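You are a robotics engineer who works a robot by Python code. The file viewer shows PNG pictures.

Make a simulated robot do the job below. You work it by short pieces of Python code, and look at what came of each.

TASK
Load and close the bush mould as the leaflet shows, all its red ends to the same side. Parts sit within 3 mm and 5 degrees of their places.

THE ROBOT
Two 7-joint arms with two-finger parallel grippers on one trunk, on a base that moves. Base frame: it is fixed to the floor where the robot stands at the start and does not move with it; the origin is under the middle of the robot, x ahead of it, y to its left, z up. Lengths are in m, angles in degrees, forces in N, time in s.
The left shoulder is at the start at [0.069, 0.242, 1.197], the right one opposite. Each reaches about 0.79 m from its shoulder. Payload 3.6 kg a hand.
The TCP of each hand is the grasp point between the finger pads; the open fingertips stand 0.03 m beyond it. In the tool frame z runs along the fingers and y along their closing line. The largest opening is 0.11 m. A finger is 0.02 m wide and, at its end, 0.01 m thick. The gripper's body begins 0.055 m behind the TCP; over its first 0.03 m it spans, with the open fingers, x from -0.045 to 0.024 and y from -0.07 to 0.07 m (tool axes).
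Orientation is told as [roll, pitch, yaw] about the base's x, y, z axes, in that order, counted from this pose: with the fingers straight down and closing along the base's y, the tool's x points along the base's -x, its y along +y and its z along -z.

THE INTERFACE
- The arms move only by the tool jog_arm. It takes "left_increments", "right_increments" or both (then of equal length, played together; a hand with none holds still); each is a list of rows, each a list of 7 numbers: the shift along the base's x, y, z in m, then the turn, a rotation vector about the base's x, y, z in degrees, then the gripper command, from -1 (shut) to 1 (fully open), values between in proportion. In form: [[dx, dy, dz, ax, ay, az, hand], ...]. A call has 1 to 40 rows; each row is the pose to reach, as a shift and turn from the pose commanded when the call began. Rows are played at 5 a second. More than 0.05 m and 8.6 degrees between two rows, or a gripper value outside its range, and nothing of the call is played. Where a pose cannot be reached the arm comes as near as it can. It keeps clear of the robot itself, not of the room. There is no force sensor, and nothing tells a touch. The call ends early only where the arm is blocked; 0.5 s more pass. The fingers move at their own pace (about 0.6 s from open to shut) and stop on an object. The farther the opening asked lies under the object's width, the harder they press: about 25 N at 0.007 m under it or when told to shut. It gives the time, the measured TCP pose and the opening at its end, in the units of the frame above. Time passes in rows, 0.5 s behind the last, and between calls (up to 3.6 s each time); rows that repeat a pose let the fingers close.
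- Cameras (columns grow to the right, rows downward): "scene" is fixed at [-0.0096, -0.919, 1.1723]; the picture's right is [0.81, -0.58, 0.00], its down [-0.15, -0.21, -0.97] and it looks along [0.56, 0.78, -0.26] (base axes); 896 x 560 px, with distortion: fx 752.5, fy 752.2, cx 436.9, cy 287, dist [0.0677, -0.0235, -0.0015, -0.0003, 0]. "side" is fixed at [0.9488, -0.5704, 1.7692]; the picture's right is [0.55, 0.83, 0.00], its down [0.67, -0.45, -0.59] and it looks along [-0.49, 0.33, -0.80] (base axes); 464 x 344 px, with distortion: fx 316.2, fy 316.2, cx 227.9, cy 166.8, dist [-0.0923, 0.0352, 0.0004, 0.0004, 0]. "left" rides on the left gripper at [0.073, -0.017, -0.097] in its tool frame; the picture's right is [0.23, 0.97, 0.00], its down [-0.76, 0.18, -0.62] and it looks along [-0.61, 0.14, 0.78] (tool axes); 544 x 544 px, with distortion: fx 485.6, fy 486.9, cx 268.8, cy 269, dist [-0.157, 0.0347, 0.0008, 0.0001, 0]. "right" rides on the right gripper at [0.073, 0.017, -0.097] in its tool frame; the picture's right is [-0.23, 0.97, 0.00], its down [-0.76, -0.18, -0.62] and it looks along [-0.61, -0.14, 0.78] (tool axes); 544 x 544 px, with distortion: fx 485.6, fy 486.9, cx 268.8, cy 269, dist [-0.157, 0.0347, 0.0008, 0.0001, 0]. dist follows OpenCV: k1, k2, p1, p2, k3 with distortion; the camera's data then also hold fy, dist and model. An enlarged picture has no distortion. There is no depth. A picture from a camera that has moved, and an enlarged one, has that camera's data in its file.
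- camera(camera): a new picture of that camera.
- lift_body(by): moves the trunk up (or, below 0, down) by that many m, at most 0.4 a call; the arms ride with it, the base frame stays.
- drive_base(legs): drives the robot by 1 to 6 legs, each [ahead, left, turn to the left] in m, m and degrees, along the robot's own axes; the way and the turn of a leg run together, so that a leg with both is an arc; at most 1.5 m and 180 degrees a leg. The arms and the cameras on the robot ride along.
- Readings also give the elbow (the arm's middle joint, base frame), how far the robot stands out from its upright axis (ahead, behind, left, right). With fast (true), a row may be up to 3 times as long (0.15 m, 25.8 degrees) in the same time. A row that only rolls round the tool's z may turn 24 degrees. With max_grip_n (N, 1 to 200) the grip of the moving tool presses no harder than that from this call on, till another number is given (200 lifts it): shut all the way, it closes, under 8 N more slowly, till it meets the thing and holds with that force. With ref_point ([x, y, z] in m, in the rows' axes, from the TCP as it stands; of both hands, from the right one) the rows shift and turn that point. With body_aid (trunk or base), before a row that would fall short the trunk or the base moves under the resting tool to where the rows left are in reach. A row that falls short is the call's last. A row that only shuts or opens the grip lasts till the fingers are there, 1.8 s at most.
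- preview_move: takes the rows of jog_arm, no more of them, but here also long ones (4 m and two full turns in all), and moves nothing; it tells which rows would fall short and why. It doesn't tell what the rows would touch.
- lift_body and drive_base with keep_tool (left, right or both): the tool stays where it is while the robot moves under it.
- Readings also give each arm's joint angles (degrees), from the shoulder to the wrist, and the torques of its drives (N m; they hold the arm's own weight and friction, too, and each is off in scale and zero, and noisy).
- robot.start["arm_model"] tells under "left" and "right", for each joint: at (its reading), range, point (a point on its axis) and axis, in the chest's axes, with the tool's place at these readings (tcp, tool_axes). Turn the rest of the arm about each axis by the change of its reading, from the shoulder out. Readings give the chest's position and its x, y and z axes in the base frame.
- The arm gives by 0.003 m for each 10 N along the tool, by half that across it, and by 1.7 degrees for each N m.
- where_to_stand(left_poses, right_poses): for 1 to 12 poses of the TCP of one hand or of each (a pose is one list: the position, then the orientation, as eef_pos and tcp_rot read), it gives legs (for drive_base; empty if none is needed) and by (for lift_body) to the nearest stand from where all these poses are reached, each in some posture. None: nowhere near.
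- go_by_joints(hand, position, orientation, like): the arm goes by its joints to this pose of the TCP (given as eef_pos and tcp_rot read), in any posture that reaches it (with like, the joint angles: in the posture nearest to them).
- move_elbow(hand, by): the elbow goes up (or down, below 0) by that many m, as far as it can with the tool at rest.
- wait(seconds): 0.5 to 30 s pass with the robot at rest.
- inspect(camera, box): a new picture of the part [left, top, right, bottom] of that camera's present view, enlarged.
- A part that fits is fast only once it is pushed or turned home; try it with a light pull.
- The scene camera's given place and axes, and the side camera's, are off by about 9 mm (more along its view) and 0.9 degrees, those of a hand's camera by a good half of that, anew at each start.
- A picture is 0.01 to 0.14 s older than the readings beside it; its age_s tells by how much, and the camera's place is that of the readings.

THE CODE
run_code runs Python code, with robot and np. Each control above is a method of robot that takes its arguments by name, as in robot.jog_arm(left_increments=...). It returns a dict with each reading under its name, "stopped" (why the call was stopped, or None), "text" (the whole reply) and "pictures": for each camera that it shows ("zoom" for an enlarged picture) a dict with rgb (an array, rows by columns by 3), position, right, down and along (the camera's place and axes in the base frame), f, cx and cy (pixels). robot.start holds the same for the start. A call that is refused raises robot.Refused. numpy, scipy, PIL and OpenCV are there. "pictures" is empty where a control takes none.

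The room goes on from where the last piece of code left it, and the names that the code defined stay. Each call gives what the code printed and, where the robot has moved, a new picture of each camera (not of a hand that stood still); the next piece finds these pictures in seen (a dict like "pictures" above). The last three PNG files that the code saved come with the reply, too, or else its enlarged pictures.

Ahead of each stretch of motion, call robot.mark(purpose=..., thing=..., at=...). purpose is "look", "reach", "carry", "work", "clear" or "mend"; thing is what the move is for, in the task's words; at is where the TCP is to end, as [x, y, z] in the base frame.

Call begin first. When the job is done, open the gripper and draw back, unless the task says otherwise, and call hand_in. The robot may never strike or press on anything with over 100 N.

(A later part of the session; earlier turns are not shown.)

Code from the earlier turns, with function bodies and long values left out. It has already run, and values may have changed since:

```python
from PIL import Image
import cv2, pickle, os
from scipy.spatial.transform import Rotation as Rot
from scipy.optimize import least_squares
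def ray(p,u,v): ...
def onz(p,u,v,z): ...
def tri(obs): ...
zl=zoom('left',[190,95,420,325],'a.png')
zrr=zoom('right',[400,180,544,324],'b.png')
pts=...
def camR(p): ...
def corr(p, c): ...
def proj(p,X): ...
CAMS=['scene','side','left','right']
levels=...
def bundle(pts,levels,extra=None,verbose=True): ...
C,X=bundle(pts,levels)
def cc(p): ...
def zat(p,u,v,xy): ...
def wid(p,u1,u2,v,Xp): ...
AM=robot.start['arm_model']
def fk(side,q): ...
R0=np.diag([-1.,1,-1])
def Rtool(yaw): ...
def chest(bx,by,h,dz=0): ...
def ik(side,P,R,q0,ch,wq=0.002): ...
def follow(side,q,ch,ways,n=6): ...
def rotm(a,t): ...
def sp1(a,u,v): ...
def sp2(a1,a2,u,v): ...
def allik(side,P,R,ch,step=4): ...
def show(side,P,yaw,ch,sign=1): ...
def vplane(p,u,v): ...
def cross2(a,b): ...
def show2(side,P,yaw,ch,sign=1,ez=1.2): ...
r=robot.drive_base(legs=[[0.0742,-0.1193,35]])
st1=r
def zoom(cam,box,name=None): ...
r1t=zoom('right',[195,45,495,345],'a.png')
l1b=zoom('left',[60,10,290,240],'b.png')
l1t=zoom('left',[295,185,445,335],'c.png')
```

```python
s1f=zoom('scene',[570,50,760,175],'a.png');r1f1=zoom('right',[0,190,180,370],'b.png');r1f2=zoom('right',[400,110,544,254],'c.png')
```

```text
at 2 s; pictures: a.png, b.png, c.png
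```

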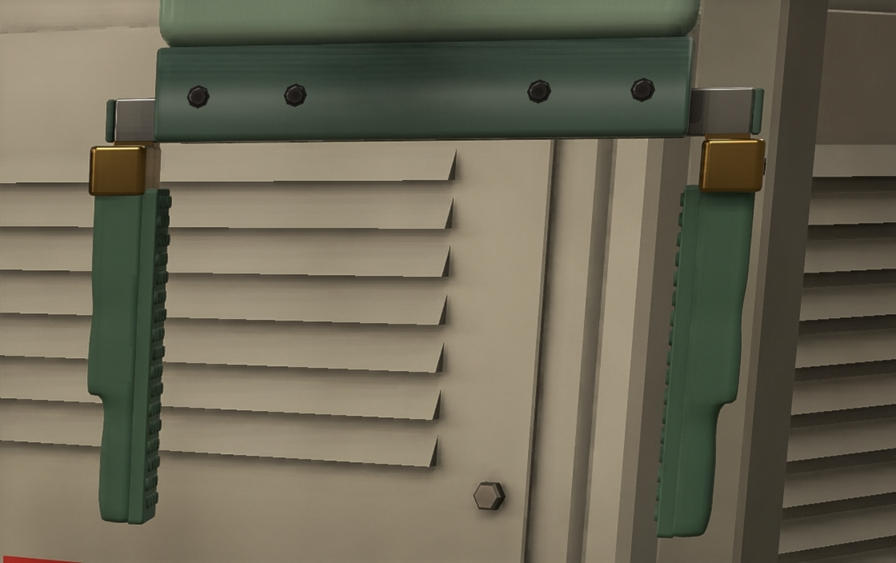

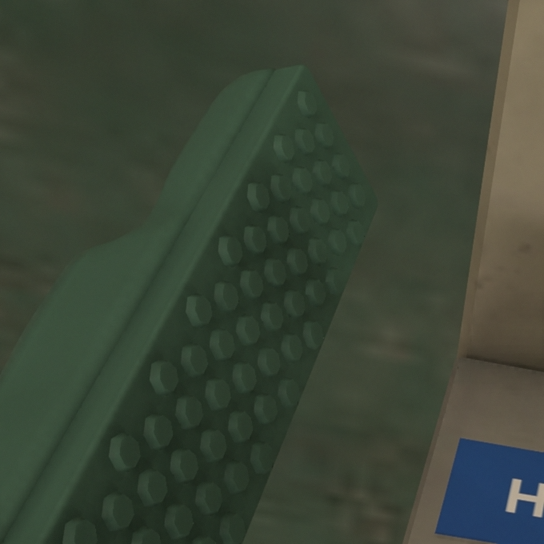

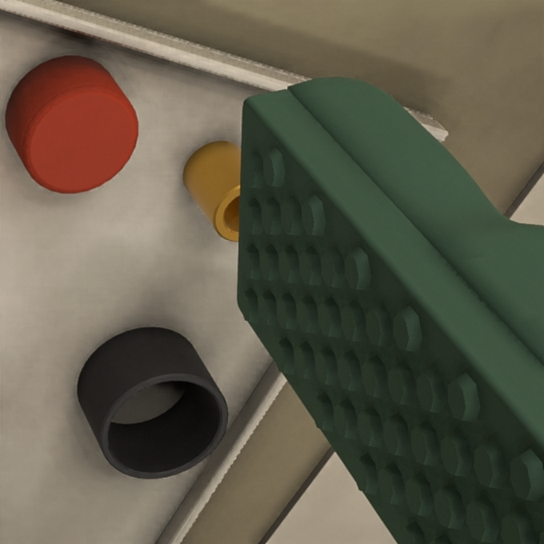

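```python
from scipy.ndimage import map_coordinates, gaussian_filter
from scipy.sparse import lil_matrix
def rotread(rpy): return Rot.from_euler('xyz',rpy,degrees=True).as_matrix()@R0
ENOM={'left':(np.array([.073,-.017,-.097]),None),'right':(np.array([.073,.017,-.097]),None)}
stops={}
def addstop(name,rd,side,pic):
    # readings of one rest: TCP, camera and chest + joints
    cA=np.array(rd['chest axes']).T; U,_,Vt=np.linalg.svd(cA); cA=U@Vt
    p,Rr,_=fk(side,np.array(rd[side+'_joint angles']))
    stops[name]=dict(side=side,p=np.array(rd[side+'_eef_pos']),R=rotread(rd[side+'_tcp_rot']),cp=np.array(pic['position']),cR=camR(pic),w=rd[side+'_width'],fk=cA@p+np.array(rd['chest position']))
addstop('L0',robot.start,'left',zl);addstop('R0',robot.start,'right',zrr);addstop('L1',st1,'left',l1b);addstop('R1',st1,'right',r1t)
zl['stop']='L0';zrr['stop']='R0';l1b['stop']=l1t['stop']='L1';r1t['stop']=r1f1['stop']=r1f2['stop']='R1'
for n,s in stops.items(): print(n,s['R'].T@(s['cp']-s['p']),Rot.from_matrix(s['R'].T@s['cR']).as_rotvec(degrees=True),(s['fk']-s['p'])*1000)
def circ(c,rad,n=72,a0=0,a1=360):
    t=np.radians(np.linspace(a0,a1,n,endpoint=(a1-a0)<360)); return np.array(c)+rad*np.c_[np.cos(t),np.sin(t),0*t]
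def draw(p,q,curves,name,scale=1,crop=None):
    im=p['rgb'].copy()
    if scale!=1: im=cv2.resize(im,None,fx=scale,fy=scale,interpolation=cv2.INTER_CUBIC)
    for cv_ in curves:
        for u,v in proj(q,cv_):
            if abs(u)<5e3 and abs(v)<5e3: cv2.circle(im,(int(round(((u+.5)*scale-.5)*16)),int(round(((v+.5)*scale-.5)*16))),10,(0,255,255),-1,cv2.LINE_AA,4)
    if crop: im=im[crop[1]*scale:crop[3]*scale,crop[0]*scale:crop[2]*scale]
    if name: Image.fromarray(im).save(name)
    return im
for k,o in {'tubeB':(r1t,199,459.5),'tubeC':(r1t,73,347),'slvA':(r1t,441,329),'slvB':(r1t,290,454),'slvC':(r1t,237,296),'slugA':(r1t,392,182),'slugB':(r1t,312,344),'slugC':(r1t,261,165),'tr4':(r1t,119,34),'tr2':(r1t,361,520),
 'gL':(l1b,399,446),'c1':(l1b,348,368),'c2':(l1b,271,309),'c3':(l1b,188,246),'gR':(l1b,93,222),'boltR':(l1b,60,109),'cornerFR':(l1b,35,215),'cornerNR':(l1b,134,48),'cornerFL':(l1b,392,474),'cornerNL':(l1b,507,353),
 't_h1':(l1t,375.5,250.5),'t_h2':(l1t,282.5,329.5),'t_h3':(l1t,196,402),'t_g2':(l1t,132,456.5),'t_c1':(l1t,52,441)}.items(): pts[k].append(o)
pts['slvA'].append((r1f2,164,425)); pts['slugA'].append((r1f2,82,143))
# tool-fixed finger corners: (picture, stop, sx, sy, u, v)
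tobs=[(r1f1,'R1',1,-1,304,66),(r1f1,'R1',-1,-1,378,202),(r1f2,'R1',1,1,245,99),(r1f2,'R1',-1,1,238,303),(s1f,'R1',1,1,143,524),(s1f,'R1',1,-1,659,537)]
def enom(side):
    ss=[s for s in stops.values() if s['side']==side]
    return ENOM[side][0],Rot.from_matrix([s['R'].T@s['cR'] for s in ss]).mean().as_matrix()
def fused(s):
    e,E=enom(s['side']); R=Rot.from_matrix([s['R'],s['cR']@E.T]).mean().as_matrix()
    return (s['p']+s['cp']-R@e)/2,R
def mkcam(p,Cc,T):
    if p['cam'] in('scene','side'): return corr(p,Cc[p['cam']])
    e,E=Cc['E'+p['cam']]; P,R=T; q=dict(p); q['position']=P+R@e; q['right'],q['down'],q['along']=(R@E).T
    return q
def bundle2(verbose=True,show=None):
    global C,X,TT,FG
    names=list(pts); sn=list(stops); F={n:fused(stops[n]) for n in sn}; EN={s:enom(s) for s in('left','right')}
    v0=np.r_[np.concatenate([C[c] for c in CAMS]),.01,.001,.03,np.zeros(6*len(sn)),np.concatenate([X[n] if n in X else tri([(cam(p),u,v) for p,u,v in pts[n]])[0] for n in names])]
    o=27+6*len(sn)
    def unpack(v):
        Cc={c:v[6*i:6*i+6] for i,c in enumerate(CAMS)}
        for s in('left','right'):
            e,E=EN[s]; Cc['E'+s]=(e+E@Cc[s][:3],E@Rot.from_rotvec(Cc[s][3:]).as_matrix())
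        T={n:(F[n][0]+v[27+6*i:30+6*i],Rot.from_rotvec(v[30+6*i:33+6*i]).as_matrix()@F[n][1]) for i,n in enumerate(sn)}
        return Cc,v[24:27],T,dict(zip(names,v[o:].reshape(-1,3)))
    bypic={}
    for n in names:
        for p,u,w in pts[n]: bypic.setdefault(id(p),(p,[],[])); bypic[id(p)][1].append(n); bypic[id(p)][2].append((u,w))
    def res(v):
        Cc,fg,T,Xx=unpack(v); r=[]
        for p,ns,uv in bypic.values():
            r.append(((proj(mkcam(p,Cc,T.get(p.get('stop'))),np.array([Xx[n] for n in ns]))-uv)/p.get('sig',1.2)).ravel())
        for p,sn_,sx,sy,u,w in tobs:
            P,R=T[sn_]; Y=P+R@np.array([sx*fg[0],sy*(stops[sn_]['w']/2+fg[1]),fg[2]])
            r.append((proj(mkcam(p,Cc,T[sn_]),Y)[0]-[u,w])/3)
        for c in CAMS:
            s=1 if c in('scene','side') else .55
            r+=[Cc[c][:3]/(np.array([.005,.005,.008])*s),Cc[c][3:]/(np.radians(.55)*s)]
        r.append((fg-[.01,.001,.03])/[.001,.001,.0007])
        d=v[27:o].reshape(-1,6); r+=[d[:,:3].ravel()/.0005,d[:,3:].ravel()/np.radians(.06)]
        for L in levels:
            z=np.array([Xx[n][2] for n in L]); r.append((z-z.mean())/.0002)
        return np.concatenate(r)
    s=least_squares(res,v0,x_scale=.01,loss='soft_l1',f_scale=2)
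    C,FG,TT,Xn=unpack(s.x); X.update(Xn); sd=np.sqrt(np.diag(np.linalg.inv(s.jac.T@s.jac)))
    if verbose:
        for i,c in enumerate(CAMS): print(c,C[c][:3]*1000,np.degrees(C[c][3:]),'sd',(sd[6*i:6*i+3]*1000).round(1),np.degrees(sd[6*i+3:6*i+6]).round(2))
        print('finger',FG,[ (proj(mkcam(p,C,TT[sn_]),TT[sn_][0]+TT[sn_][1]@np.array([sx*FG[0],sy*(stops[sn_]['w']/2+FG[1]),FG[2]]))[0]-[u,w]).round(1).tolist() for p,sn_,sx,sy,u,w in tobs])
        for i,n in enumerate(sn): print(n,(s.x[27+6*i:30+6*i]*1000).round(2),np.degrees(s.x[30+6*i:33+6*i]).round(2))
        for i,n in enumerate(names):
            if show is None or n in show: print(n,X[n],'sd',(sd[o+3*i:o+3+3*i]*1000).round(1),[ (proj(cam(p),X[n])[0]-[u,w]).round(1).tolist() for p,u,w in pts[n]])
def cam(p):
    s=p.get('stop')
    return mkcam(p,C,None if s is None else (TT[s] if s in TT else fused(stops[s])))
import time;t0=time.time();bundle2();print(time.time()-t0)
```

```text
L0 [ 0.0739 -0.0164 -0.0959] [-32.479  -25.6513  73.7495] [0.0025 0.398  0.5941]
R0 [ 0.071   0.0179 -0.0969] [-27.4172 -34.3982  98.945 ] [0.8475 0.811  1.3406]
L1 [ 0.0738 -0.015  -0.0963] [-32.5008 -25.8245  73.7882] [-1.7567  0.3826  0.2013]
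R1 [ 0.0714  0.0169 -0.0946] [-27.5482 -34.6166  98.6801] [-0.3909 -0.1801 -0.6703]
scene [4.4839 2.2684 1.8596] [ 0.4067 -0.9016  0.2961] sd [1.8 1.3 2. ] [0.08 0.11 0.08]
side [ 0.9216 -1.6983  3.465 ] [ 0.0859  0.274  -0.2388] sd [3.3 3.2 2.5] [0.17 0.17 0.12]
left [ -0.2911   3.2221 -11.2246] [-0.3633 -0.3213 -0.3775] sd [1.8 1.9 1.5] [0.19 0.19 0.13]
right [-3.7471  1.3988  1.7273] [ 0.1592  0.0471 -0.0142] sd [0.4 0.6 1.1] [0.14 0.14 0.11]
finger [0.0095 0.001  0.0302] [[0.7, -1.3], [-0.7, -0.3], [-0.0, 0.8], [0.5, 1.2], [0.7, 0.5], [1.0, -0.3]]
L0 [ 0.32  0.27 -0.04] [ 0.02 -0.02 -0.01]
R0 [-0.45  0.04  0.04] [0.01 0.   0.02]
L1 [-0.08 -0.41  0.17] [-0.03 -0.01  0.01]
R1 [ 0.17  0.08 -0.15] [-0.01 -0.   -0.  ]
gL [0.4638 0.1781 0.8962] sd [1.1 1.4 1.4] [[-0.1, -0.7], [0.6, 0.6], [-0.5, 1.0], [0.0, -0.8]]
c1 [0.4679 0.1458 0.8632] sd [1.1 1.4 1.4] [[-0.2, -0.1], [0.2, 0.0], [0.5, 1.2], [0.1, -0.5]]
c2 [0.4732 0.1042 0.8632] sd [1.1 1.3 1.4] [[-0.2, -0.6], [-0.0, -0.4], [-0.1, 0.5], [-0.2, 0.2]]
c3 [0.4785 0.0626 0.8632] sd [1.  1.3 1.4] [[-0.3, 0.0], [0.1, -0.6], [-0.5, 0.6], [-0.5, 0.9]]
gR [0.4824 0.03   0.8962] sd [1.  1.2 1.3] [[0.5, -0.0], [0.4, -0.0], [-0.1, 0.5], [0.8, -0.6]]
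boltR [ 0.4874 -0.0072  0.8288] sd [1.  1.2 1.4] [[0.4, -0.5], [0.2, 0.1], [0.2, 0.9], [1.0, -1.0]]
cornerNR [ 0.4418 -0.0001  0.8395] sd [1.  1.2 1.4] [[-0.1, -0.0], [0.8, 1.2], [-0.4, -2.1], [-0.9, -0.5]]
cornerFR [0.5291 0.0109 0.8396] sd [1.  1.2 1.4] [[-0.0, 1.5], [0.2, -0.8], [0.9, -1.8], [-1.5, 0.9]]
cornerNL [0.4164 0.1971 0.8396] sd [1.2 1.5 1.5] [[-0.2, 0.7], [-1.0, 0.2], [0.7, -1.1], [0.1, 0.3]]
cornerFL [0.506  0.2086 0.8396] sd [1.2 1.6 1.5] [[-0.9, 0.5], [-1.2, 0.3], [-0.3, -0.8], [-0.8, 1.8]]
tubeA [ 0.651  -0.2185  0.8503] sd [1.1 1.2 1.2] [[0.1, 0.1], [0.1, -0.1]]
tubeB [ 0.8415 -0.2797  0.8503] sd [1.4 1.2 1.2] [[0.4, -0.9], [0.3, 0.4], [0.5, -1.2]]
tubeC [ 0.7936 -0.3768  0.8503] sd [1.3 1.1 1.2] [[0.0, -0.3], [1.2, 0.5], [-0.1, -1.4]]
slvA [ 0.7113 -0.2003  0.8502] sd [1.  1.1 1.2] [[-0.5, 1.0], [0.2, -0.4], [-1.1, 0.5], [0.2, 0.0]]
slvB [ 0.8182 -0.231   0.8501] sd [1.3 1.2 1.2] [[0.2, -0.5], [-0.3, 0.3], [0.5, -0.2]]
slvC [ 0.733  -0.3089  0.8501] sd [1.1 1.  1.2] [[0.4, -0.4], [0.2, -0.3], [0.3, -0.3]]
slugA [ 0.6527 -0.264   0.8459] sd [0.9 0.9 1.2] [[0.4, 0.4], [0.8, -0.8], [5.4, 3.2], [-1.3, -1.2]]
slugB [ 0.7472 -0.2553  0.8458] sd [1.2 1.1 1.2] [[0.8, 0.4], [-1.1, -0.3], [1.3, 0.8]]
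slugC [ 0.6679 -0.3281  0.8458] sd [1.  0.9 1.2] [[0.6, -0.1], [-0.5, 0.4], [1.1, -0.1]]
tr1 [ 0.6207 -0.1739  0.8314] sd [1.1 1.2 1.2] [[0.6, -0.5], [-0.2, -1.5]]
tr2 [ 0.8663 -0.1488  0.8315] sd [1.4 1.4 1.2] [[-0.4, 0.0], [0.6, -0.8], [-1.4, -0.1]]
tr4 [ 0.6444 -0.4106  0.8315] sd [1.1 1.  1.2] [[-2.3, 1.2], [-1.2, -0.9], [-2.8, 2.6]]
p_g1 [ 0.437  -0.3906  0.8388] sd [1.  0.9 1.2] [[-0.1, 0.1], [0.3, 0.6]]
p_h1 [ 0.4684 -0.3822  0.8387] sd [1.  0.9 1.2] [[-0.1, -0.1], [-0.4, 0.7]]
p_h2 [ 0.5084 -0.3712  0.8388] sd [1.  0.9 1.2] [[-0.1, 0.3], [0.5, 0.3]]
p_h3 [ 0.5486 -0.3599  0.8388] sd [1.  0.9 1.2] [[-1.0, 0.5], [0.8, -0.1], [-0.8, 1.9]]
p_g2 [ 0.5803 -0.3509  0.8387] sd [1.1 0.9 1.2] [[-0.5, 0.0], [-0.5, 0.8], [-0.1, 0.7]]
p_c1 [ 0.5996 -0.3744  0.8386] sd [1.1 0.9 1.2] [[-1.2, -1.0], [-1.2, 1.2], [-1.2, 1.2]]
p_c2 [ 0.585  -0.3224  0.8388] sd [1.1 1.  1.2] [[2.1, 0.5], [-1.6, 0.5], [4.5, -2.5]]
p_c3 [ 0.4324 -0.4206  0.8387] sd [1.  0.7 1.2] [[0.9, -0.8], [1.2, -0.4], [-0.2, -2.5]]
r1 [ 0.3421 -0.2253  0.8615] sd [1.  1.1 1.2] [[0.0, -0.2], [-0.3, -0.3]]
r2 [ 0.3538 -0.271   0.8616] sd [1.  1.  1.2] [[0.0, 0.2], [0.3, -0.3]]
r3 [ 0.4763 -0.2398  0.8616] sd [1.  1.  1.2] [[0.2, 0.2], [0.3, -1.2]]
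r4 [ 0.4643 -0.1944  0.8616] sd [1.  1.1 1.2] [[-0.1, -0.1], [-0.1, 0.8]]
t_g1 [0.3514 0.3719 0.8617] sd [1.4 2.3 1.7] [[-0.2, 0.5], [0.4, 0.5]]
t_h1 [0.3837 0.3779 0.8616] sd [1.4 2.1 1.7] [[-0.1, 0.0], [-0.1, 0.0], [-0.1, 0.1]]
t_h2 [0.4247 0.3857 0.8616] sd [1.4 2.1 1.7] [[0.3, -0.1], [0.5, -0.3], [0.3, -0.4]]
t_h3 [0.4658 0.3936 0.8616] sd [1.4 2.2 1.7] [[0.1, -0.2], [-0.4, 0.3], [0.2, 0.2]]
t_g2 [0.498  0.3998 0.8617] sd [1.5 2.2 1.7] [[0.8, 0.2], [0.1, 0.0], [0.9, -0.3]]
t_c1 [0.5152 0.375  0.8616] sd [1.4 2.1 1.7] [[-0.3, -0.9], [-0.4, 0.1], [-0.3, 0.1]]
4.928557634353638
at 2 s; pictures: none, as the robot has not moved
```

```python
l1f1=zoom('left',[0,110,150,260],'a.png');l1f2=zoom('left',[390,170,540,320],'b.png');d1f=zoom('side',[255,10,335,80],'c.png')
l1f1['stop']=l1f2['stop']='L1'
```

```text
at 2 s; pictures: a.png, b.png, c.png
```

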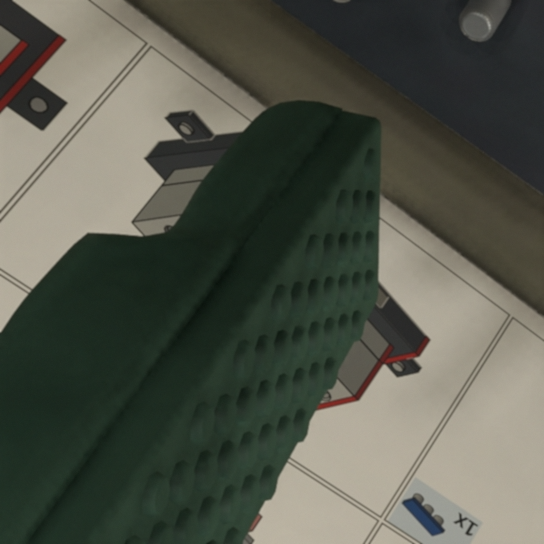

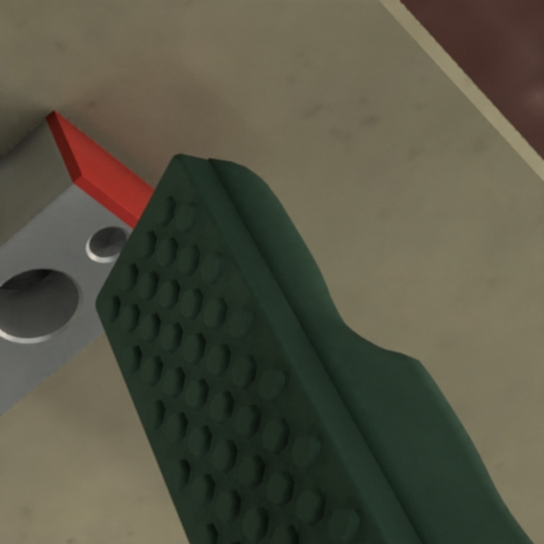

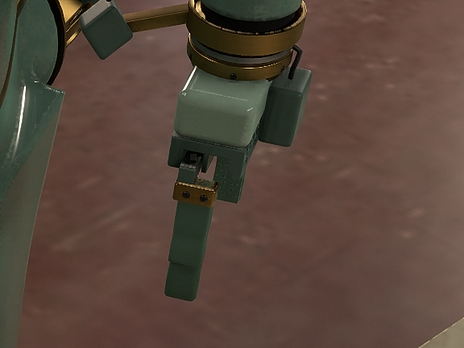

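```python
tobs+=[(l1f1,'L1',1,-1,380,120),(l1f1,'L1',-1,-1,377,296),(l1f2,'L1',1,1,177,155),(l1f2,'L1',-1,1,96,304)]
pts['slugA']=pts['slugA'][:2]+pts['slugA'][3:]; pts['tr4']=pts['tr4'][:2]; pts['p_c2']=pts['p_c2'][:2]
bundle2(show=['gL','c1','c2','c3','gR','tubeA','tubeB','tubeC','p_h2','t_h2'])
ch=chest(.1068,-.0917,35)
q=show2('right',[.651,-.235,.96],-60,ch,1); q=show2('right',[.651,-.2185,.96],-83,ch,1)
```

```text
scene [6.4882 1.944  1.688 ] [ 0.3881 -1.0297  0.2554] sd [1.6 1.3 1.8] [0.07 0.09 0.07]
side [ 1.2117 -1.0925  4.0191] [ 0.1062  0.2535 -0.355 ] sd [3.1 3.1 2.3] [0.16 0.17 0.1 ]
left [ -0.805    1.3416 -11.8875] [-0.496  -0.2068 -0.4865] sd [0.5 0.6 1. ] [0.14 0.16 0.09]
right [-3.8842  1.3399  2.1982] [0.1668 0.0894 0.1041] sd [0.4 0.6 1. ] [0.14 0.12 0.11]
finger [0.0095 0.0008 0.0302] [[0.5, 0.0], [-0.7, 1.0], [-0.5, 0.0], [0.3, 0.4], [0.6, 0.5], [-0.8, 0.1], [-0.2, -1.1], [-0.3, 0.3], [-0.1, 0.9], [0.4, -0.7]]
L0 [ 0.45  0.15 -0.03] [ 0.01 -0.03 -0.01]
R0 [-0.33 -0.03 -0.02] [0.01 0.   0.  ]
L1 [-0.16 -0.19  0.16] [-0.03 -0.    0.03]
R1 [ 0.02  0.08 -0.07] [ 0.    0.01 -0.  ]
gL [0.4628 0.178  0.8961] sd [0.9 1.2 1.2] [[-0.1, -0.8], [0.4, 0.7], [-0.7, 0.9], [0.2, -0.6]]
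c1 [0.4671 0.1458 0.8631] sd [0.9 1.2 1.2] [[-0.2, -0.1], [0.1, 0.1], [0.4, 1.1], [0.2, -0.5]]
c2 [0.4724 0.1042 0.8631] sd [0.9 1.1 1.2] [[-0.1, -0.5], [-0.1, -0.4], [-0.2, 0.4], [-0.1, 0.2]]
c3 [0.4779 0.0626 0.8631] sd [0.9 1.  1.2] [[-0.3, 0.1], [0.1, -0.6], [-0.6, 0.6], [-0.4, 0.9]]
gR [0.4818 0.03   0.8962] sd [0.8 1.  1.2] [[0.5, 0.1], [0.3, 0.1], [-0.2, 0.3], [0.8, -0.4]]
tubeA [ 0.651  -0.2182  0.8504] sd [1.1 1.1 1.1] [[0.1, 0.1], [0.1, -0.2]]
tubeB [ 0.8414 -0.2792  0.8504] sd [1.3 1.1 1.1] [[0.5, -0.7], [-0.0, 0.4], [0.8, -0.8]]
tubeC [ 0.7935 -0.3764  0.8504] sd [1.2 1.  1.1] [[-0.2, 0.0], [0.7, 0.3], [-0.3, -0.6]]
p_h2 [ 0.5089 -0.3711  0.8388] sd [1.  0.9 1.1] [[-0.1, 0.3], [0.5, 0.3]]
t_h2 [0.4233 0.386  0.8614] sd [1.2 1.9 1.5] [[0.3, -0.1], [0.5, -0.3], [0.3, -0.4]]
   [ 0.651 -0.235  0.96 ] -60 [ 120.   88. -122.  120. -124.   98.  -83.] mg 24 elbow [ 0.51 -0.48  1.2 ]
   [ 0.651 -0.218  0.96 ] -83 [ 117.   85. -119.  119. -123.   96.  -57.] mg 25 elbow [ 0.52 -0.47  1.2 ]
at 2 s; pictures: none, as the robot has not moved
```

```python
qR=np.array(st1['right_joint angles'])
for P,y in (([.64,-.36,1.06],-50),([.66,-.40,1.08],-40),([.651,-.25,1.0],-83)):
    q=show2('right',P,y,ch,1,1.22)
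    for t in np.linspace(0,1,9):
        p,Rr,Ps=fk('right',qR+(q-qR)*t); print('    ',(ch[1]@p+ch[0]).round(2),'z axis',(ch[1]@Rr[:,2]).round(2),'wrist',(ch[1]@Ps[5]+ch[0]).round(2),'elbow',(ch[1]@Ps[3]+ch[0]).round(2))
cur=np.array(st1['right_eef_pos'])
r=robot.preview_move(right_increments=[[*(np.array([.651,-.218,.96])-cur),0,0,-118,0],[*(np.array([.651,-.218,.865])-cur),0,0,-118,0],[*(np.array([.55,-.12,.96])-cur),0,0,-118,0],[*(np.array([.467,.146,.92])-cur),0,0,-118,0]]);print(r['text'])
```

```text
[ 0.64 -0.36  1.06] -50 [  86.  109.  -71.  118. -122.  116. -124.] mg 26 elbow [ 0.42 -0.54  1.22]
     [ 0.62 -0.41  1.12] z axis [-0. -0. -1.] wrist [ 0.62 -0.41  1.31] elbow [ 0.6  -0.15  1.2 ]
     [ 0.52 -0.47  1.21] z axis [-0.28 -0.22 -0.93] wrist [ 0.57 -0.42  1.39] elbow [ 0.61 -0.21  1.2 ]
     [ 0.42 -0.44  1.3 ] z axis [-0.58 -0.22 -0.79] wrist [ 0.53 -0.4   1.45] elbow [ 0.61 -0.27  1.2 ]
     [ 0.37 -0.36  1.36] z axis [-0.76 -0.01 -0.65] wrist [ 0.52 -0.36  1.48] elbow [ 0.61 -0.33  1.21]
     [ 0.38 -0.25  1.37] z axis [-0.75  0.29 -0.6 ] wrist [ 0.53 -0.31  1.48] elbow [ 0.59 -0.38  1.21]
     [ 0.45 -0.18  1.33] z axis [-0.55  0.5  -0.67] wrist [ 0.56 -0.28  1.45] elbow [ 0.56 -0.43  1.21]
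     [ 0.55 -0.17  1.25] z axis [-0.29  0.52 -0.81] wrist [ 0.6  -0.27  1.4 ] elbow [ 0.52 -0.48  1.21]
     [ 0.62 -0.24  1.15] z axis [-0.07  0.33 -0.94] wrist [ 0.63 -0.3   1.33] elbow [ 0.47 -0.51  1.22]
     [ 0.64 -0.36  1.06] z axis [ 0.  0. -1.] wrist [ 0.64 -0.36  1.25] elbow [ 0.42 -0.54  1.22]
   [ 0.66 -0.4   1.08] -40 [  90.  110.  -71.  109. -127.  124. -147.] mg 25 elbow [ 0.41 -0.54  1.22]
     [ 0.62 -0.41  1.12] z axis [-0. -0. -1.] wrist [ 0.62 -0.41  1.31] elbow [ 0.6  -0.15  1.2 ]
     [ 0.52 -0.47  1.21] z axis [-0.28 -0.22 -0.94] wrist [ 0.57 -0.43  1.39] elbow [ 0.61 -0.21  1.2 ]
     [ 0.43 -0.45  1.3 ] z axis [-0.58 -0.21 -0.79] wrist [ 0.54 -0.41  1.45] elbow [ 0.61 -0.27  1.21]
     [ 0.38 -0.37  1.36] z axis [-0.76  0.   -0.65] wrist [ 0.52 -0.37  1.49] elbow [ 0.61 -0.33  1.21]
     [ 0.4  -0.26  1.38] z axis [-0.75  0.31 -0.59] wrist [ 0.54 -0.32  1.49] elbow [ 0.59 -0.38  1.21]
     [ 0.47 -0.19  1.35] z axis [-0.54  0.54 -0.64] wrist [ 0.57 -0.3   1.47] elbow [ 0.56 -0.43  1.21]
     [ 0.57 -0.19  1.27] z axis [-0.26  0.56 -0.79] wrist [ 0.62 -0.3   1.42] elbow [ 0.52 -0.48  1.22]
     [ 0.64 -0.27  1.17] z axis [-0.04  0.35 -0.94] wrist [ 0.65 -0.33  1.35] elbow [ 0.47 -0.51  1.22]
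     [ 0.66 -0.4   1.08] z axis [ 0.  0. -1.] wrist [ 0.66 -0.4   1.27] elbow [ 0.41 -0.54  1.22]
   [ 0.651 -0.25   1.   ] -83 [  43.   93.  -38.  120. -122.  104.  -66.] mg 24 elbow [ 0.5  -0.49  1.21]
     [ 0.62 -0.41  1.12] z axis [-0. -0. -1.] wrist [ 0.62 -0.41  1.31] elbow [ 0.6  -0.15  1.2 ]
     [ 0.52 -0.46  1.19] z axis [-0.38 -0.22 -0.9 ] wrist [ 0.59 -0.42  1.36] elbow [ 0.61 -0.2   1.17]
     [ 0.44 -0.44  1.27] z axis [-0.72 -0.2  -0.67] wrist [ 0.57 -0.4   1.4 ] elbow [ 0.61 -0.25  1.15]
     [ 0.4  -0.35  1.34] z axis [-0.89  0.02 -0.45] wrist [ 0.57 -0.36  1.42] elbow [ 0.61 -0.3   1.14]
     [ 0.42 -0.24  1.35] z axis [-0.87  0.33 -0.37] wrist [ 0.58 -0.31  1.42] elbow [ 0.59 -0.35  1.13]
     [ 0.48 -0.15  1.3 ] z axis [-0.68  0.56 -0.47] wrist [ 0.6  -0.26  1.39] elbow [ 0.57 -0.4   1.14]
     [ 0.55 -0.12  1.2 ] z axis [-0.42  0.59 -0.69] wrist [ 0.63 -0.23  1.33] elbow [ 0.55 -0.44  1.15]
     [ 0.61 -0.15  1.09] z axis [-0.18  0.37 -0.91] wrist [ 0.65 -0.22  1.26] elbow [ 0.52 -0.47  1.18]
     [ 0.65 -0.25  1.  ] z axis [ 0.  0. -1.] wrist [ 0.65 -0.25  1.19] elbow [ 0.5  -0.49  1.21]
right hand would fall short: row 3, 4 (row 3: the arm would meet the robot's body; short by 0.143 m and 0.0 degrees; another posture of the arm reaches the last pose; with body_aid the robot looks for a place from which the rows are in reach)
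at 2 s; pictures: scene, side
```

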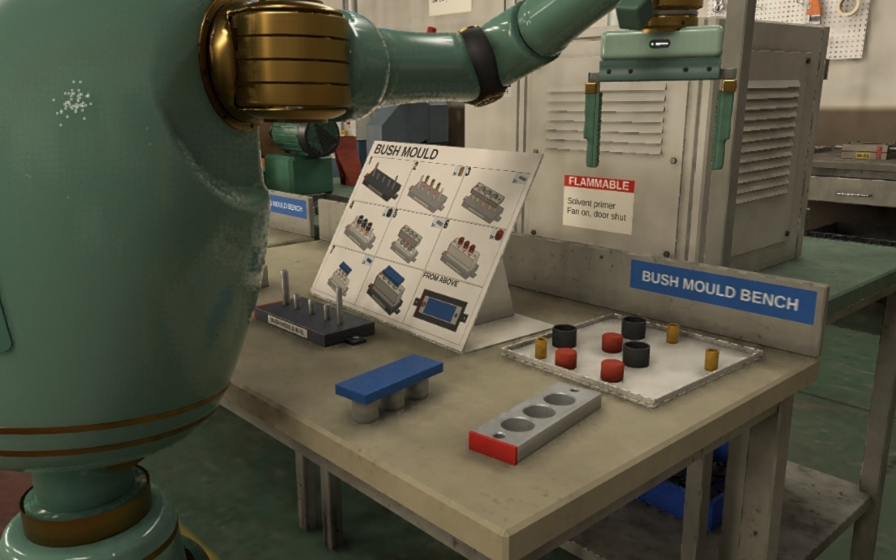

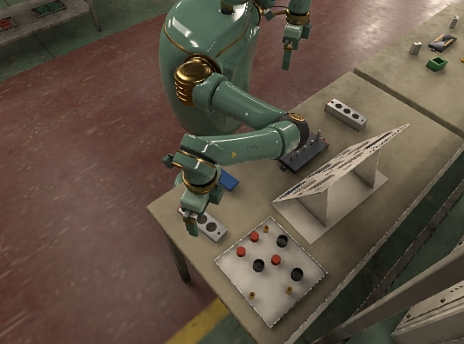

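```python
q=show2('right',[.65,-.36,1.05],-50,ch,1,1.22)
robot.mark(purpose='reach',thing='first brass tube',at=[0.651,-0.218,0.867])
try:
    r=robot.go_by_joints(hand='right',position=[.65,-.36,1.05],orientation=[0,0,-50],like=[float(a) for a in q]); print(r['text']); st2=r
except robot.Refused as e: print('refused',e)
```

```text
[ 0.65 -0.36  1.05] -50 [  87.  108.  -74.  116. -123.  115. -124.] mg 28 elbow [ 0.42 -0.54  1.22]
refused it found no way there; nothing moved
at 2 s; pictures: scene, side
```

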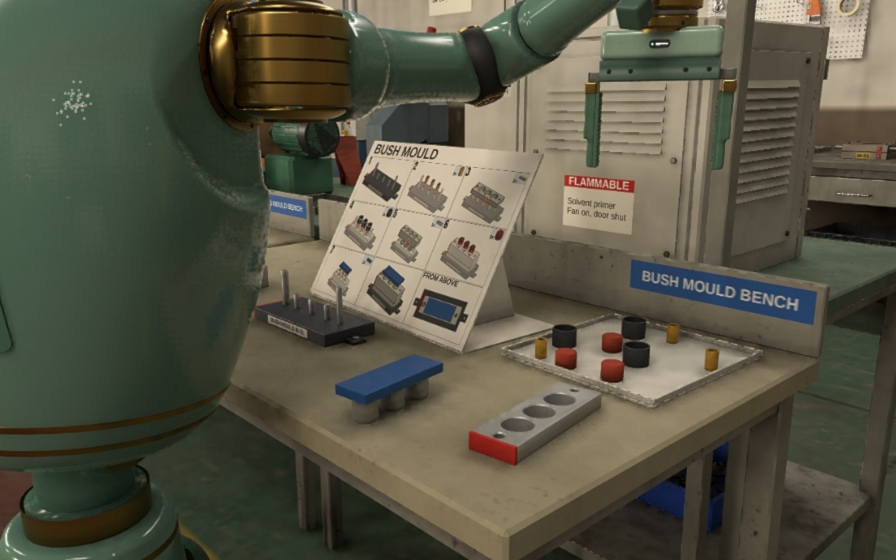

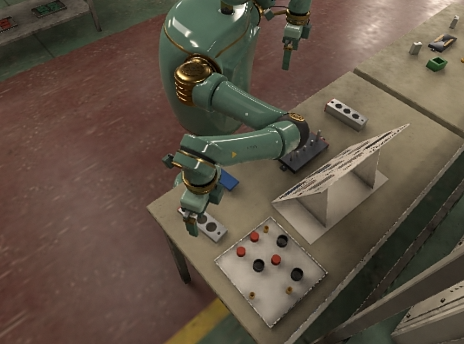

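```python
P0=ch[1]@fk('right',qR)[0]+ch[0]
res_=[]
for P in ([.7935,-.376,1.0],[.7935,-.376,1.04],[.75,-.376,1.05],[.70,-.33,1.03],[.65,-.3,1.03],[.78,-.38,.97]):
  for y in (-40,-83,0):
    for q,mg,el in allik('right',P,Rtool(y),ch,8):
        if q[2]>-20 or mg<8: continue
        path=np.array([ch[1]@fk('right',qR+(q-qR)*t)[0]+ch[0] for t in np.linspace(0,1,11)])
        d=np.array(P)-P0; tt=np.clip((path-P0)@d/(d@d),0,1); dev=np.linalg.norm(path-P0-tt[:,None]*d,axis=1).max()
        res_.append((round(dev,3),round(path[:,2].min()-P[2],3),round(path[:,1].max(),2),P,y,q.round(0).tolist(),el.round(2).tolist()))
res_.sort(key=lambda a:a[0])
for a in res_[:14]: print(a)
print()
for a in [a for a in res_ if a[5][5]>0][:14]: print(a)
```

```text
(np.float64(0.318), np.float64(0.0), np.float64(-0.15), [0.78, -0.38, 0.97], -40, [31.0, 86.0, -26.0, 80.0, -126.0, 105.0, -146.0], [0.51, -0.48, 1.18])
(np.float64(0.318), np.float64(0.0), np.float64(-0.15), [0.78, -0.38, 0.97], -83, [31.0, 86.0, -26.0, 80.0, -126.0, 105.0, -103.0], [0.51, -0.48, 1.18])
(np.float64(0.321), np.float64(0.0), np.float64(-0.16), [0.7935, -0.376, 1.0], -40, [41.0, 82.0, -26.0, 76.0, -138.0, 118.0, -155.0], [0.52, -0.47, 1.17])
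(np.float64(0.321), np.float64(0.0), np.float64(-0.16), [0.7935, -0.376, 1.0], -83, [41.0, 82.0, -26.0, 77.0, -138.0, 118.0, -112.0], [0.52, -0.47, 1.17])
(np.float64(0.321), np.float64(0.0), np.float64(-0.17), [0.7935, -0.376, 1.04], -40, [49.0, 82.0, -26.0, 76.0, -147.0, 129.0, -162.0], [0.53, -0.47, 1.17])
(np.float64(0.321), np.float64(0.0), np.float64(-0.17), [0.7935, -0.376, 1.04], -83, [49.0, 82.0, -26.0, 76.0, -147.0, 129.0, -119.0], [0.53, -0.47, 1.17])
(np.float64(0.321), np.float64(0.0), np.float64(-0.17), [0.7935, -0.376, 1.04], 0, [49.0, 82.0, -26.0, 76.0, -147.0, 129.0, 158.0], [0.53, -0.47, 1.17])
(np.float64(0.324), np.float64(0.0), np.float64(-0.17), [0.75, -0.376, 1.05], -40, [33.0, 99.0, -26.0, 90.0, -117.0, 109.0, -144.0], [0.49, -0.5, 1.24])
(np.float64(0.324), np.float64(0.0), np.float64(-0.17), [0.75, -0.376, 1.05], -83, [33.0, 99.0, -26.0, 90.0, -117.0, 109.0, -101.0], [0.49, -0.5, 1.24])
(np.float64(0.332), np.float64(0.0), np.float64(-0.14), [0.78, -0.38, 0.97], -40, [38.0, 87.0, -34.0, 80.0, -124.0, 104.0, -146.0], [0.51, -0.48, 1.18])
(np.float64(0.332), np.float64(0.0), np.float64(-0.14), [0.78, -0.38, 0.97], -83, [38.0, 87.0, -34.0, 80.0, -124.0, 104.0, -103.0], [0.51, -0.48, 1.18])
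(np.float64(0.333), np.float64(0.0), np.float64(-0.17), [0.75, -0.376, 1.05], -40, [44.0, 96.0, -34.0, 90.0, -122.0, 113.0, -146.0], [0.49, -0.5, 1.23])
(np.float64(0.333), np.float64(0.0), np.float64(-0.17), [0.75, -0.376, 1.05], -83, [44.0, 96.0, -34.0, 90.0, -122.0, 113.0, -103.0], [0.49, -0.5, 1.23])
(np.float64(0.334), np.float64(0.0), np.float64(-0.15), [0.7935, -0.376, 1.0], -40, [47.0, 83.0, -34.0, 76.0, -135.0, 115.0, -153.0], [0.52, -0.47, 1.17])

(np.float64(0.318), np.float64(0.0), np.float64(-0.15), [0.78, -0.38, 0.97], -40, [31.0, 86.0, -26.0, 80.0, -126.0, 105.0, -146.0], [0.51, -0.48, 1.18])
(np.float64(0.318), np.float64(0.0), np.float64(-0.15), [0.78, -0.38, 0.97], -83, [31.0, 86.0, -26.0, 80.0, -126.0, 105.0, -103.0], [0.51, -0.48, 1.18])
(np.float64(0.321), np.float64(0.0), np.float64(-0.16), [0.7935, -0.376, 1.0], -40, [41.0, 82.0, -26.0, 76.0, -138.0, 118.0, -155.0], [0.52, -0.47, 1.17])
(np.float64(0.321), np.float64(0.0), np.float64(-0.16), [0.7935, -0.376, 1.0], -83, [41.0, 82.0, -26.0, 77.0, -138.0, 118.0, -112.0], [0.52, -0.47, 1.17])
(np.float64(0.321), np.float64(0.0), np.float64(-0.17), [0.7935, -0.376, 1.04], -40, [49.0, 82.0, -26.0, 76.0, -147.0, 129.0, -162.0], [0.53, -0.47, 1.17])
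(np.float64(0.321), np.float64(0.0), np.float64(-0.17), [0.7935, -0.376, 1.04], -83, [49.0, 82.0, -26.0, 76.0, -147.0, 129.0, -119.0], [0.53, -0.47, 1.17])
(np.float64(0.321), np.float64(0.0), np.float64(-0.17), [0.7935, -0.376, 1.04], 0, [49.0, 82.0, -26.0, 76.0, -147.0, 129.0, 158.0], [0.53, -0.47, 1.17])
(np.float64(0.324), np.float64(0.0), np.float64(-0.17), [0.75, -0.376, 1.05], -40, [33.0, 99.0, -26.0, 90.0, -117.0, 109.0, -144.0], [0.49, -0.5, 1.24])
(np.float64(0.324), np.float64(0.0), np.float64(-0.17), [0.75, -0.376, 1.05], -83, [33.0, 99.0, -26.0, 90.0, -117.0, 109.0, -101.0], [0.49, -0.5, 1.24])
(np.float64(0.332), np.float64(0.0), np.float64(-0.14), [0.78, -0.38, 0.97], -40, [38.0, 87.0, -34.0, 80.0, -124.0, 104.0, -146.0], [0.51, -0.48, 1.18])
(np.float64(0.332), np.float64(0.0), np.float64(-0.14), [0.78, -0.38, 0.97], -83, [38.0, 87.0, -34.0, 80.0, -124.0, 104.0, -103.0], [0.51, -0.48, 1.18])
(np.float64(0.333), np.float64(0.0), np.float64(-0.17), [0.75, -0.376, 1.05], -40, [44.0, 96.0, -34.0, 90.0, -122.0, 113.0, -146.0], [0.49, -0.5, 1.23])
(np.float64(0.333), np.float64(0.0), np.float64(-0.17), [0.75, -0.376, 1.05], -83, [44.0, 96.0, -34.0, 90.0, -122.0, 113.0, -103.0], [0.49, -0.5, 1.23])
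(np.float64(0.334), np.float64(0.0), np.float64(-0.15), [0.7935, -0.376, 1.0], -40, [47.0, 83.0, -34.0, 76.0, -135.0, 115.0, -153.0], [0.52, -0.47, 1.17])
at 2 s; pictures: none, as the robot has not moved
```

```python
from scipy.optimize import minimize
mR=AM['right'];A_=np.array(mR['axis']);A_/=np.linalg.norm(A_,axis=1)[:,None];Pt_=np.array(mR['point']);at_=np.array(mR['at']);rg_=np.array(mR['range'])
def fkw(q):
    R=np.eye(3);t=np.zeros(3);Ps=[]
    for i in range(7):
        Ps.append(R@Pt_[i]+t);Ri=rotm(A_[i],np.radians(q[i]-at_[i]));t=t+R@(Pt_[i]-Ri@Pt_[i]);R=R@Ri
    return ch[1]@(R@np.array(mR['tcp'])+t)+ch[0],ch[1]@R@np.array(mR['tool_axes']).T,np.array(Ps)@ch[1].T+ch[0]
def seg(qa,qb,n=9):
    o=[fkw(qa+(qb-qa)*t) for t in np.linspace(0,1,n)];path=np.array([a[0] for a in o]);d=path[-1]-path[0]
    tt=np.clip((path-path[0])@d/(d@d+1e-9),0,1);dev=np.linalg.norm(path-path[0]-tt[:,None]*d,axis=1).max()
    return path,dev,np.array([a[2][3] for a in o]),np.array([a[1][:,2] for a in o])
def cost(qm,qe):
    c=0
    for a,b in((qR,qm),(qm,qe)):
        path,dev,el,zz=seg(a,b)
        c+=np.linalg.norm(np.diff(path,axis=0),axis=1).sum()+.001*np.abs(b-a).max()+20*max(0,dev-.16)+20*max(0,min(path[0,2],path[-1,2])-.03-path[:,2].min())+20*max(0,1.02-el[:,2].min())+20*max(0,path[:,1].max()+.25)+20*max(0,path[:,0].max()-.85)+20*max(0,1.0-path[:,2].min())
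    return c
best=[]
rng=np.random.default_rng(0)
for P,y in (([.66,-.32,1.02],-60),([.79,-.376,1.01],-50)):
    qe=show2('right',P,y,ch,1,1.17)
    for k in range(3):
        q0=(qR+qe)/2+rng.normal(0,15,7); q0[5]=[20,60,100][k]
        s=minimize(cost,q0,args=(qe,),method='Powell',bounds=[(a+5,b-5) for a,b in rg_],options=dict(maxfev=1200,xtol=.5,ftol=.005))
        best.append((s.fun,P,y,s.x,qe)); p,Rr,Ps=fkw(s.x)
        print(round(s.fun,3),s.x.round(0),'tcp',p.round(2),'z',Rr[:,2].round(2),'el',Ps[3].round(2),'dev',seg(qR,s.x)[1].round(2),seg(s.x,qe)[1].round(2))
```

```text
[ 0.66 -0.32  1.02] -60 [ 124.  102. -110.  117. -134.  121. -111.] mg 27 elbow [ 0.46 -0.52  1.17]
1.221 [ 81.  93.  18. 117. -79. 158. -11.] tcp [ 0.37 -0.31  1.35] z [-0.15  0.57 -0.81] el [ 0.47 -0.51  1.23] dev 0.14 0.1
5.492 [144. 109. -62. 139. -66. -57. -38.] tcp [ 0.32 -0.37  1.55] z [-0.6   0.02  0.8 ] el [ 0.42 -0.54  1.15] dev 0.16 0.26
6.32 [ 98.  99. -35. 131. -60. -61.  71.] tcp [ 0.43 -0.29  1.59] z [-0.38  0.11  0.92] el [ 0.45 -0.52  1.22] dev 0.22 0.22
   [ 0.79  -0.376  1.01 ] -50 [  42.   83.  -26.   78. -138.  119. -145.] mg 26 elbow [ 0.52 -0.47  1.17]
1.053 [ 79.  77. -13.  12. -66. 158. -74.] tcp [ 0.73 -0.51  1.35] z [-0.17  0.65  0.74] el [ 0.54 -0.45  1.2 ] dev 0.12 0.09
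1.001 [103.  33.  54.   7. -85. 159. -63.] tcp [ 0.79 -0.36  1.37] z [-0.57 -0.56  0.6 ] el [ 0.61 -0.26  1.24] dev 0.07 0.09
0.775 [ -6.  72.  23.  12. -52. 159. -60.] tcp [ 0.71 -0.57  1.13] z [0.35 0.76 0.54] el [ 0.48 -0.49  1.11] dev 0.08 0.04
at 2 s; pictures: none, as the robot has not moved
```

```python
def fkb(Q):
    Q=np.atleast_2d(Q);n=len(Q);R=np.tile(np.eye(3),(n,1,1));t=np.zeros((n,3));Ps=[]
    for i in range(7):
        Ps.append(R@Pt_[i]+t);Ri=Rot.from_rotvec(np.radians(Q[:,i]-at_[i])[:,None]*A_[i]).as_matrix();t=t+np.einsum('nij,nj->ni',R,Pt_[i]-Ri@Pt_[i]);R=R@Ri
    return (R@np.array(mR['tcp'])+t)@ch[1].T+ch[0],ch[1]@R@np.array(mR['tool_axes']).T,np.stack(Ps,1)@ch[1].T+ch[0]
def costb(QM,qe,n=9):
    N=len(QM);c=np.zeros(N);ts=np.linspace(0,1,n)[None,:,None]
    for a,b in((np.tile(qR,(N,1)),QM),(QM,np.tile(qe,(N,1)))):
        p,R,Ps=fkb((a[:,None]+(b-a)[:,None]*ts).reshape(-1,7));p=p.reshape(N,n,3);R=R.reshape(N,n,3,3);Ps=Ps.reshape(N,n,7,3)
        d=p[:,-1]-p[:,0];tt=np.clip(np.einsum('nkj,nj->nk',p-p[:,:1],d)/(d*d).sum(1)[:,None],0,1);dev=np.linalg.norm(p-p[:,:1]-tt[...,None]*d[:,None],axis=2).max(1)
        ang=np.arccos(np.clip((np.einsum('nkij,nkij->nk',R[:,1:],R[:,:-1])-1)/2,-1,1)).sum(1)
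        h=lambda x:20*np.maximum(0,x)
        c+=np.linalg.norm(np.diff(p,axis=1),axis=2).sum(1)+.1*ang+.001*np.abs(b-a).max(1)+h(dev-.16)+h(np.minimum(p[:,0,2],p[:,-1,2])-.03-p[...,2].min(1))+h(1.0-Ps[:,:,3,2].min(1))+h(1.0-Ps[:,:,5,2].min(1))+h(p[...,1].max(1)+.27)+h(p[...,0].max(1)-.86)+h(.98-p[...,2].min(1))+h(.27-np.linalg.norm(p-Ps[:,:,1],axis=2).min(1))
    return c
def cem(qe,seed):
    rng=np.random.default_rng(seed);lo,hi=rg_[:,0]+8,rg_[:,1]-8
    Q=rng.uniform(lo,hi,(1500,7))
    for it in range(22):
        c=costb(Q,qe);E=Q[np.argsort(c)[:25]];Q=np.clip(np.r_[E,E[rng.integers(0,25,250)]+rng.normal(0,1,(250,7))*(E.std(0)*.6+2)],lo,hi)
    c=costb(Q,qe);return c.min(),Q[c.argmin()]
best=[]
for P,y,sg in (([.67,-.33,1.01],-60,1),([.79,-.376,1.0],-40,1),([.67,-.33,1.01],30,-1),([.79,-.376,1.0],35,-1)):
    qe=show2('right',P,y,ch,sg,1.17)
    if qe is None: continue
    for sd in range(2):
        c,qm=cem(qe,sd);p,Rr,Ps=fkw(qm);best.append((c,P,y,qm,qe))
        L=sum(np.linalg.norm(np.diff(seg(a,b)[0],axis=0),axis=1).sum() for a,b in((qR,qm),(qm,qe)))
        print(round(c,3),'len',L.round(2),qm.round(0),'tcp',p.round(2),'z',Rr[:,2].round(2),'el',Ps[3].round(2),'dev',seg(qR,qm)[1].round(2),seg(qm,qe)[1].round(2))
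```

```text
[ 0.67 -0.33  1.01] -60 [ 126.  102. -113.  114. -134.  119. -113.] mg 30 elbow [ 0.46 -0.52  1.17]
1.504 len 0.71 [  -6.   74.   17.   53.  -66.  156. -115.] tcp [ 0.7  -0.37  1.12] z [-0.32  0.9   0.28] el [ 0.48 -0.49  1.11] dev 0.16 0.09
1.499 len 0.71 [ -15.   72.   22.   63.  -85.  155. -120.] tcp [ 0.66 -0.35  1.06] z [-0.47  0.88 -0.01] el [ 0.47 -0.5   1.11] dev 0.16 0.07
   [ 0.79  -0.376  1.   ] -40 [  42.   84.  -29.   78. -135.  116. -153.] mg 19 elbow [ 0.52 -0.47  1.17]
1.397 len 0.67 [  11.   55.   32.   51.  -75.  156. -104.] tcp [ 0.71 -0.39  1.12] z [-0.26  0.77  0.58] el [ 0.48 -0.45  1.03] dev 0.12 0.11
1.397 len 0.66 [   9.   54.   36.   52.  -75.  156. -103.] tcp [ 0.7  -0.4   1.13] z [-0.26  0.76  0.6 ] el [ 0.48 -0.45  1.03] dev 0.12 0.11
   [ 0.67 -0.33  1.01] 30 [ 126.  102. -113.  114.  127. -119.   58.] mg 30 elbow [ 0.46 -0.52  1.17]
2.202 len 1.23 [ 21. 102.  32.  10. 137. -49.  10.] tcp [ 0.83 -0.75  1.37] z [ 0.98 -0.16  0.09] el [ 0.48 -0.49  1.28] dev 0.1 0.1
2.009 len 0.95 [-12. 109. -47.  82.  65. 156.  11.] tcp [ 0.78 -0.49  1.2 ] z [0.52 0.07 0.85] el [ 0.51 -0.47  1.27] dev 0.16 0.14
   [ 0.79  -0.376  1.   ] 35 [  42.   84.  -29.   78.  122. -116.   29.] mg 42 elbow [ 0.52 -0.47  1.17]
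1.871 len 0.92 [-34.  73.  63.  26. 156. -68.   2.] tcp [ 0.82 -0.68  1.06] z [ 0.92  0.26 -0.3 ] el [ 0.45 -0.52  1.14] dev 0.13 0.05
1.872 len 0.92 [-30.  70.  66.  30. 156. -70.   4.] tcp [ 0.82 -0.67  1.06] z [ 0.93  0.31 -0.21] el [ 0.44 -0.52  1.12] dev 0.13 0.06
at 2 s; pictures: none, as the robot has not moved
```

```python
PE=[.785,-.372,.985];YE=-50
sol=[o for o in allik('right',PE,Rtool(YE),ch,3) if o[0][5]>0 and o[0][2]<0]
for o in sol[::2]: print(o[0].round(0),o[2].round(2))
qe=min(sol,key=lambda o:abs(o[0][2]+92)+abs(o[0][0]-95))[0];print('qe',qe.round(0))
c,qm=min((cem(qe,s) for s in range(3)),key=lambda a:a[0]);print(c,qm.round(0))
for a,b in((qR,qm),(qm,qe)):
    for t in np.linspace(0,1,6):
        p,Rr,Ps=fkw(a+(b-a)*t);print('tcp',p.round(2),'z',Rr[:,2].round(2),'x',Rr[:,0].round(2),'wr',Ps[5].round(2),'el',Ps[3].round(2))
    print('dev',seg(a,b)[1])
```

```text
[ 145.   85. -146.   80. -115.   98. -133.] [ 0.52 -0.48  1.21]
[ 140.   86. -140.   80. -116.   99. -133.] [ 0.52 -0.48  1.21]
[ 135.   86. -134.   80. -117.  100. -134.] [ 0.52 -0.48  1.21]
[ 129.   86. -128.   80. -118.  101. -134.] [ 0.52 -0.48  1.2 ]
[ 124.   87. -122.   80. -119.  102. -134.] [ 0.52 -0.48  1.2 ]
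[ 118.   87. -116.   80. -120.  102. -134.] [ 0.52 -0.48  1.2 ]
[ 113.   87. -110.   80. -120.  103. -135.] [ 0.52 -0.48  1.2 ]
[ 107.   87. -104.   80. -121.  103. -135.] [ 0.52 -0.48  1.2 ]
[ 101.   87.  -98.   80. -121.  103. -135.] [ 0.52 -0.48  1.2 ]
[  96.   87.  -92.   80. -122.  104. -135.] [ 0.52 -0.48  1.19]
[  90.   87.  -86.   80. -122.  104. -135.] [ 0.52 -0.48  1.19]
[  84.   87.  -80.   80. -123.  105. -136.] [ 0.52 -0.48  1.19]
[  79.   87.  -74.   80. -124.  105. -136.] [ 0.52 -0.48  1.19]
[  73.   87.  -68.   80. -124.  106. -136.] [ 0.52 -0.48  1.19]
[  68.   87.  -62.   80. -125.  106. -136.] [ 0.52 -0.48  1.19]
[  62.   87.  -56.   80. -126.  107. -137.] [ 0.52 -0.48  1.19]
[  57.   86.  -50.   80. -126.  107. -137.] [ 0.52 -0.48  1.18]
[  51.   86.  -44.   80. -127.  108. -137.] [ 0.52 -0.48  1.18]
[  46.   86.  -38.   80. -129.  109. -138.] [ 0.52 -0.48  1.18]
[  43.   85.  -35.   80. -129.  109. -138.] [ 0.52 -0.48  1.18]
[  41.   85.  -32.   80. -130.  110. -138.] [ 0.52 -0.48  1.18]
[  38.   85.  -29.   80. -131.  111. -139.] [ 0.52 -0.48  1.17]
[  36.   84.  -26.   80. -132.  112. -139.] [ 0.52 -0.48  1.17]
[  34.   84.  -23.   80. -133.  112. -140.] [ 0.52 -0.48  1.17]
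[  32.   83.  -20.   80. -134.  113. -140.] [ 0.52 -0.48  1.16]
[  30.   82.  -17.   80. -136.  115. -141.] [ 0.52 -0.48  1.16]
[  28.   81.  -14.   80. -138.  116. -142.] [ 0.52 -0.48  1.16]
[  26.   80.  -11.   80. -141.  118. -143.] [ 0.52 -0.47  1.15]
[  25.   79.   -8.   80. -143.  120. -145.] [ 0.52 -0.47  1.14]
[  24.   77.   -5.   80. -147.  123. -147.] [ 0.52 -0.47  1.14]
[  24.   75.   -2.   80. -152.  126. -149.] [ 0.52 -0.47  1.13]
qe [  96.   87.  -92.   80. -122.  104. -135.]
1.500913026545424 [  -2.   77.   18.   33.  -70.  156. -105.]
tcp [ 0.62 -0.41  1.12] z [-0. -0. -1.] x [-0.82 -0.57  0.  ] wr [ 0.62 -0.41  1.31] el [ 0.6  -0.15  1.2 ]
tcp [ 0.58 -0.49  1.16] z [-0.58 -0.33 -0.75] x [-0.49 -0.6   0.64] wr [ 0.69 -0.43  1.3 ] el [ 0.6  -0.22  1.11]
tcp [ 0.58 -0.51  1.23] z [-0.92 -0.38 -0.09] x [ 0.08 -0.41  0.91] wr [ 0.75 -0.44  1.25] el [ 0.58 -0.31  1.06]
tcp [ 0.63 -0.47  1.27] z [-0.83 -0.01  0.55] x [ 0.54 -0.28  0.8 ] wr [ 0.79 -0.47  1.17] el [ 0.54 -0.39  1.05]
tcp [ 0.7  -0.43  1.23] z [-0.41  0.58  0.7 ] x [ 0.74 -0.25  0.63] wr [ 0.78 -0.54  1.1 ] el [ 0.5  -0.46  1.08]
tcp [ 0.74 -0.45  1.13] z [-0.02  0.98  0.22] x [ 0.81 -0.11  0.57] wr [ 0.74 -0.63  1.09] el [ 0.49 -0.49  1.13]
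dev 0.15978566278085388
tcp [ 0.74 -0.45  1.13] z [-0.02  0.98  0.22] x [ 0.81 -0.11  0.57] wr [ 0.74 -0.63  1.09] el [ 0.49 -0.49  1.13]
tcp [ 0.75 -0.37  1.09] z [-0.21  0.97 -0.14] x [0.68 0.24 0.69] wr [ 0.79 -0.56  1.11] el [ 0.51 -0.48  1.14]
tcp [ 0.75 -0.34  1.05] z [-0.32  0.81 -0.49] x [0.4  0.59 0.7 ] wr [ 0.81 -0.49  1.14] el [ 0.52 -0.47  1.16]
tcp [ 0.75 -0.34  1.02] z [-0.31  0.54 -0.78] x [0.04 0.83 0.56] wr [ 0.81 -0.44  1.16] el [ 0.53 -0.47  1.17]
tcp [ 0.77 -0.35  1.  ] z [-0.19  0.25 -0.95] x [-0.34  0.89  0.3 ] wr [ 0.8  -0.4   1.18] el [ 0.52 -0.47  1.19]
tcp [ 0.78 -0.37  0.99] z [ 0.  0. -1.] x [-0.64  0.77 -0.  ] wr [ 0.78 -0.37  1.18] el [ 0.52 -0.48  1.19]
dev 0.06157995593406844
at 2 s; pictures: none, as the robot has not moved
```

```python
p,Rr,_=fkw(qm); rpy=Rot.from_matrix(Rr@R0.T).as_euler('xyz',degrees=True); print(p,rpy)
robot.mark(purpose='reach',thing='first brass tube',at=[0.7935,-0.3764,0.867])
try:
    r=robot.go_by_joints(hand='right',position=p.tolist(),orientation=rpy.tolist(),like=qm.tolist()); print(r['text'])
    if r['stopped'] is None and np.abs(np.array(r['right_joint angles'])-qm).max()<30:
        r=robot.go_by_joints(hand='right',position=PE,orientation=[0,0,YE],like=qe.tolist()); print(r['text']); st2=r
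except robot.Refused as e: print('refused',e)
```

```text
[ 0.7367 -0.447   1.1318] [-105.3399   35.0456  172.0978]
refused it found no way there; nothing moved
at 2 s; pictures: scene, side
```

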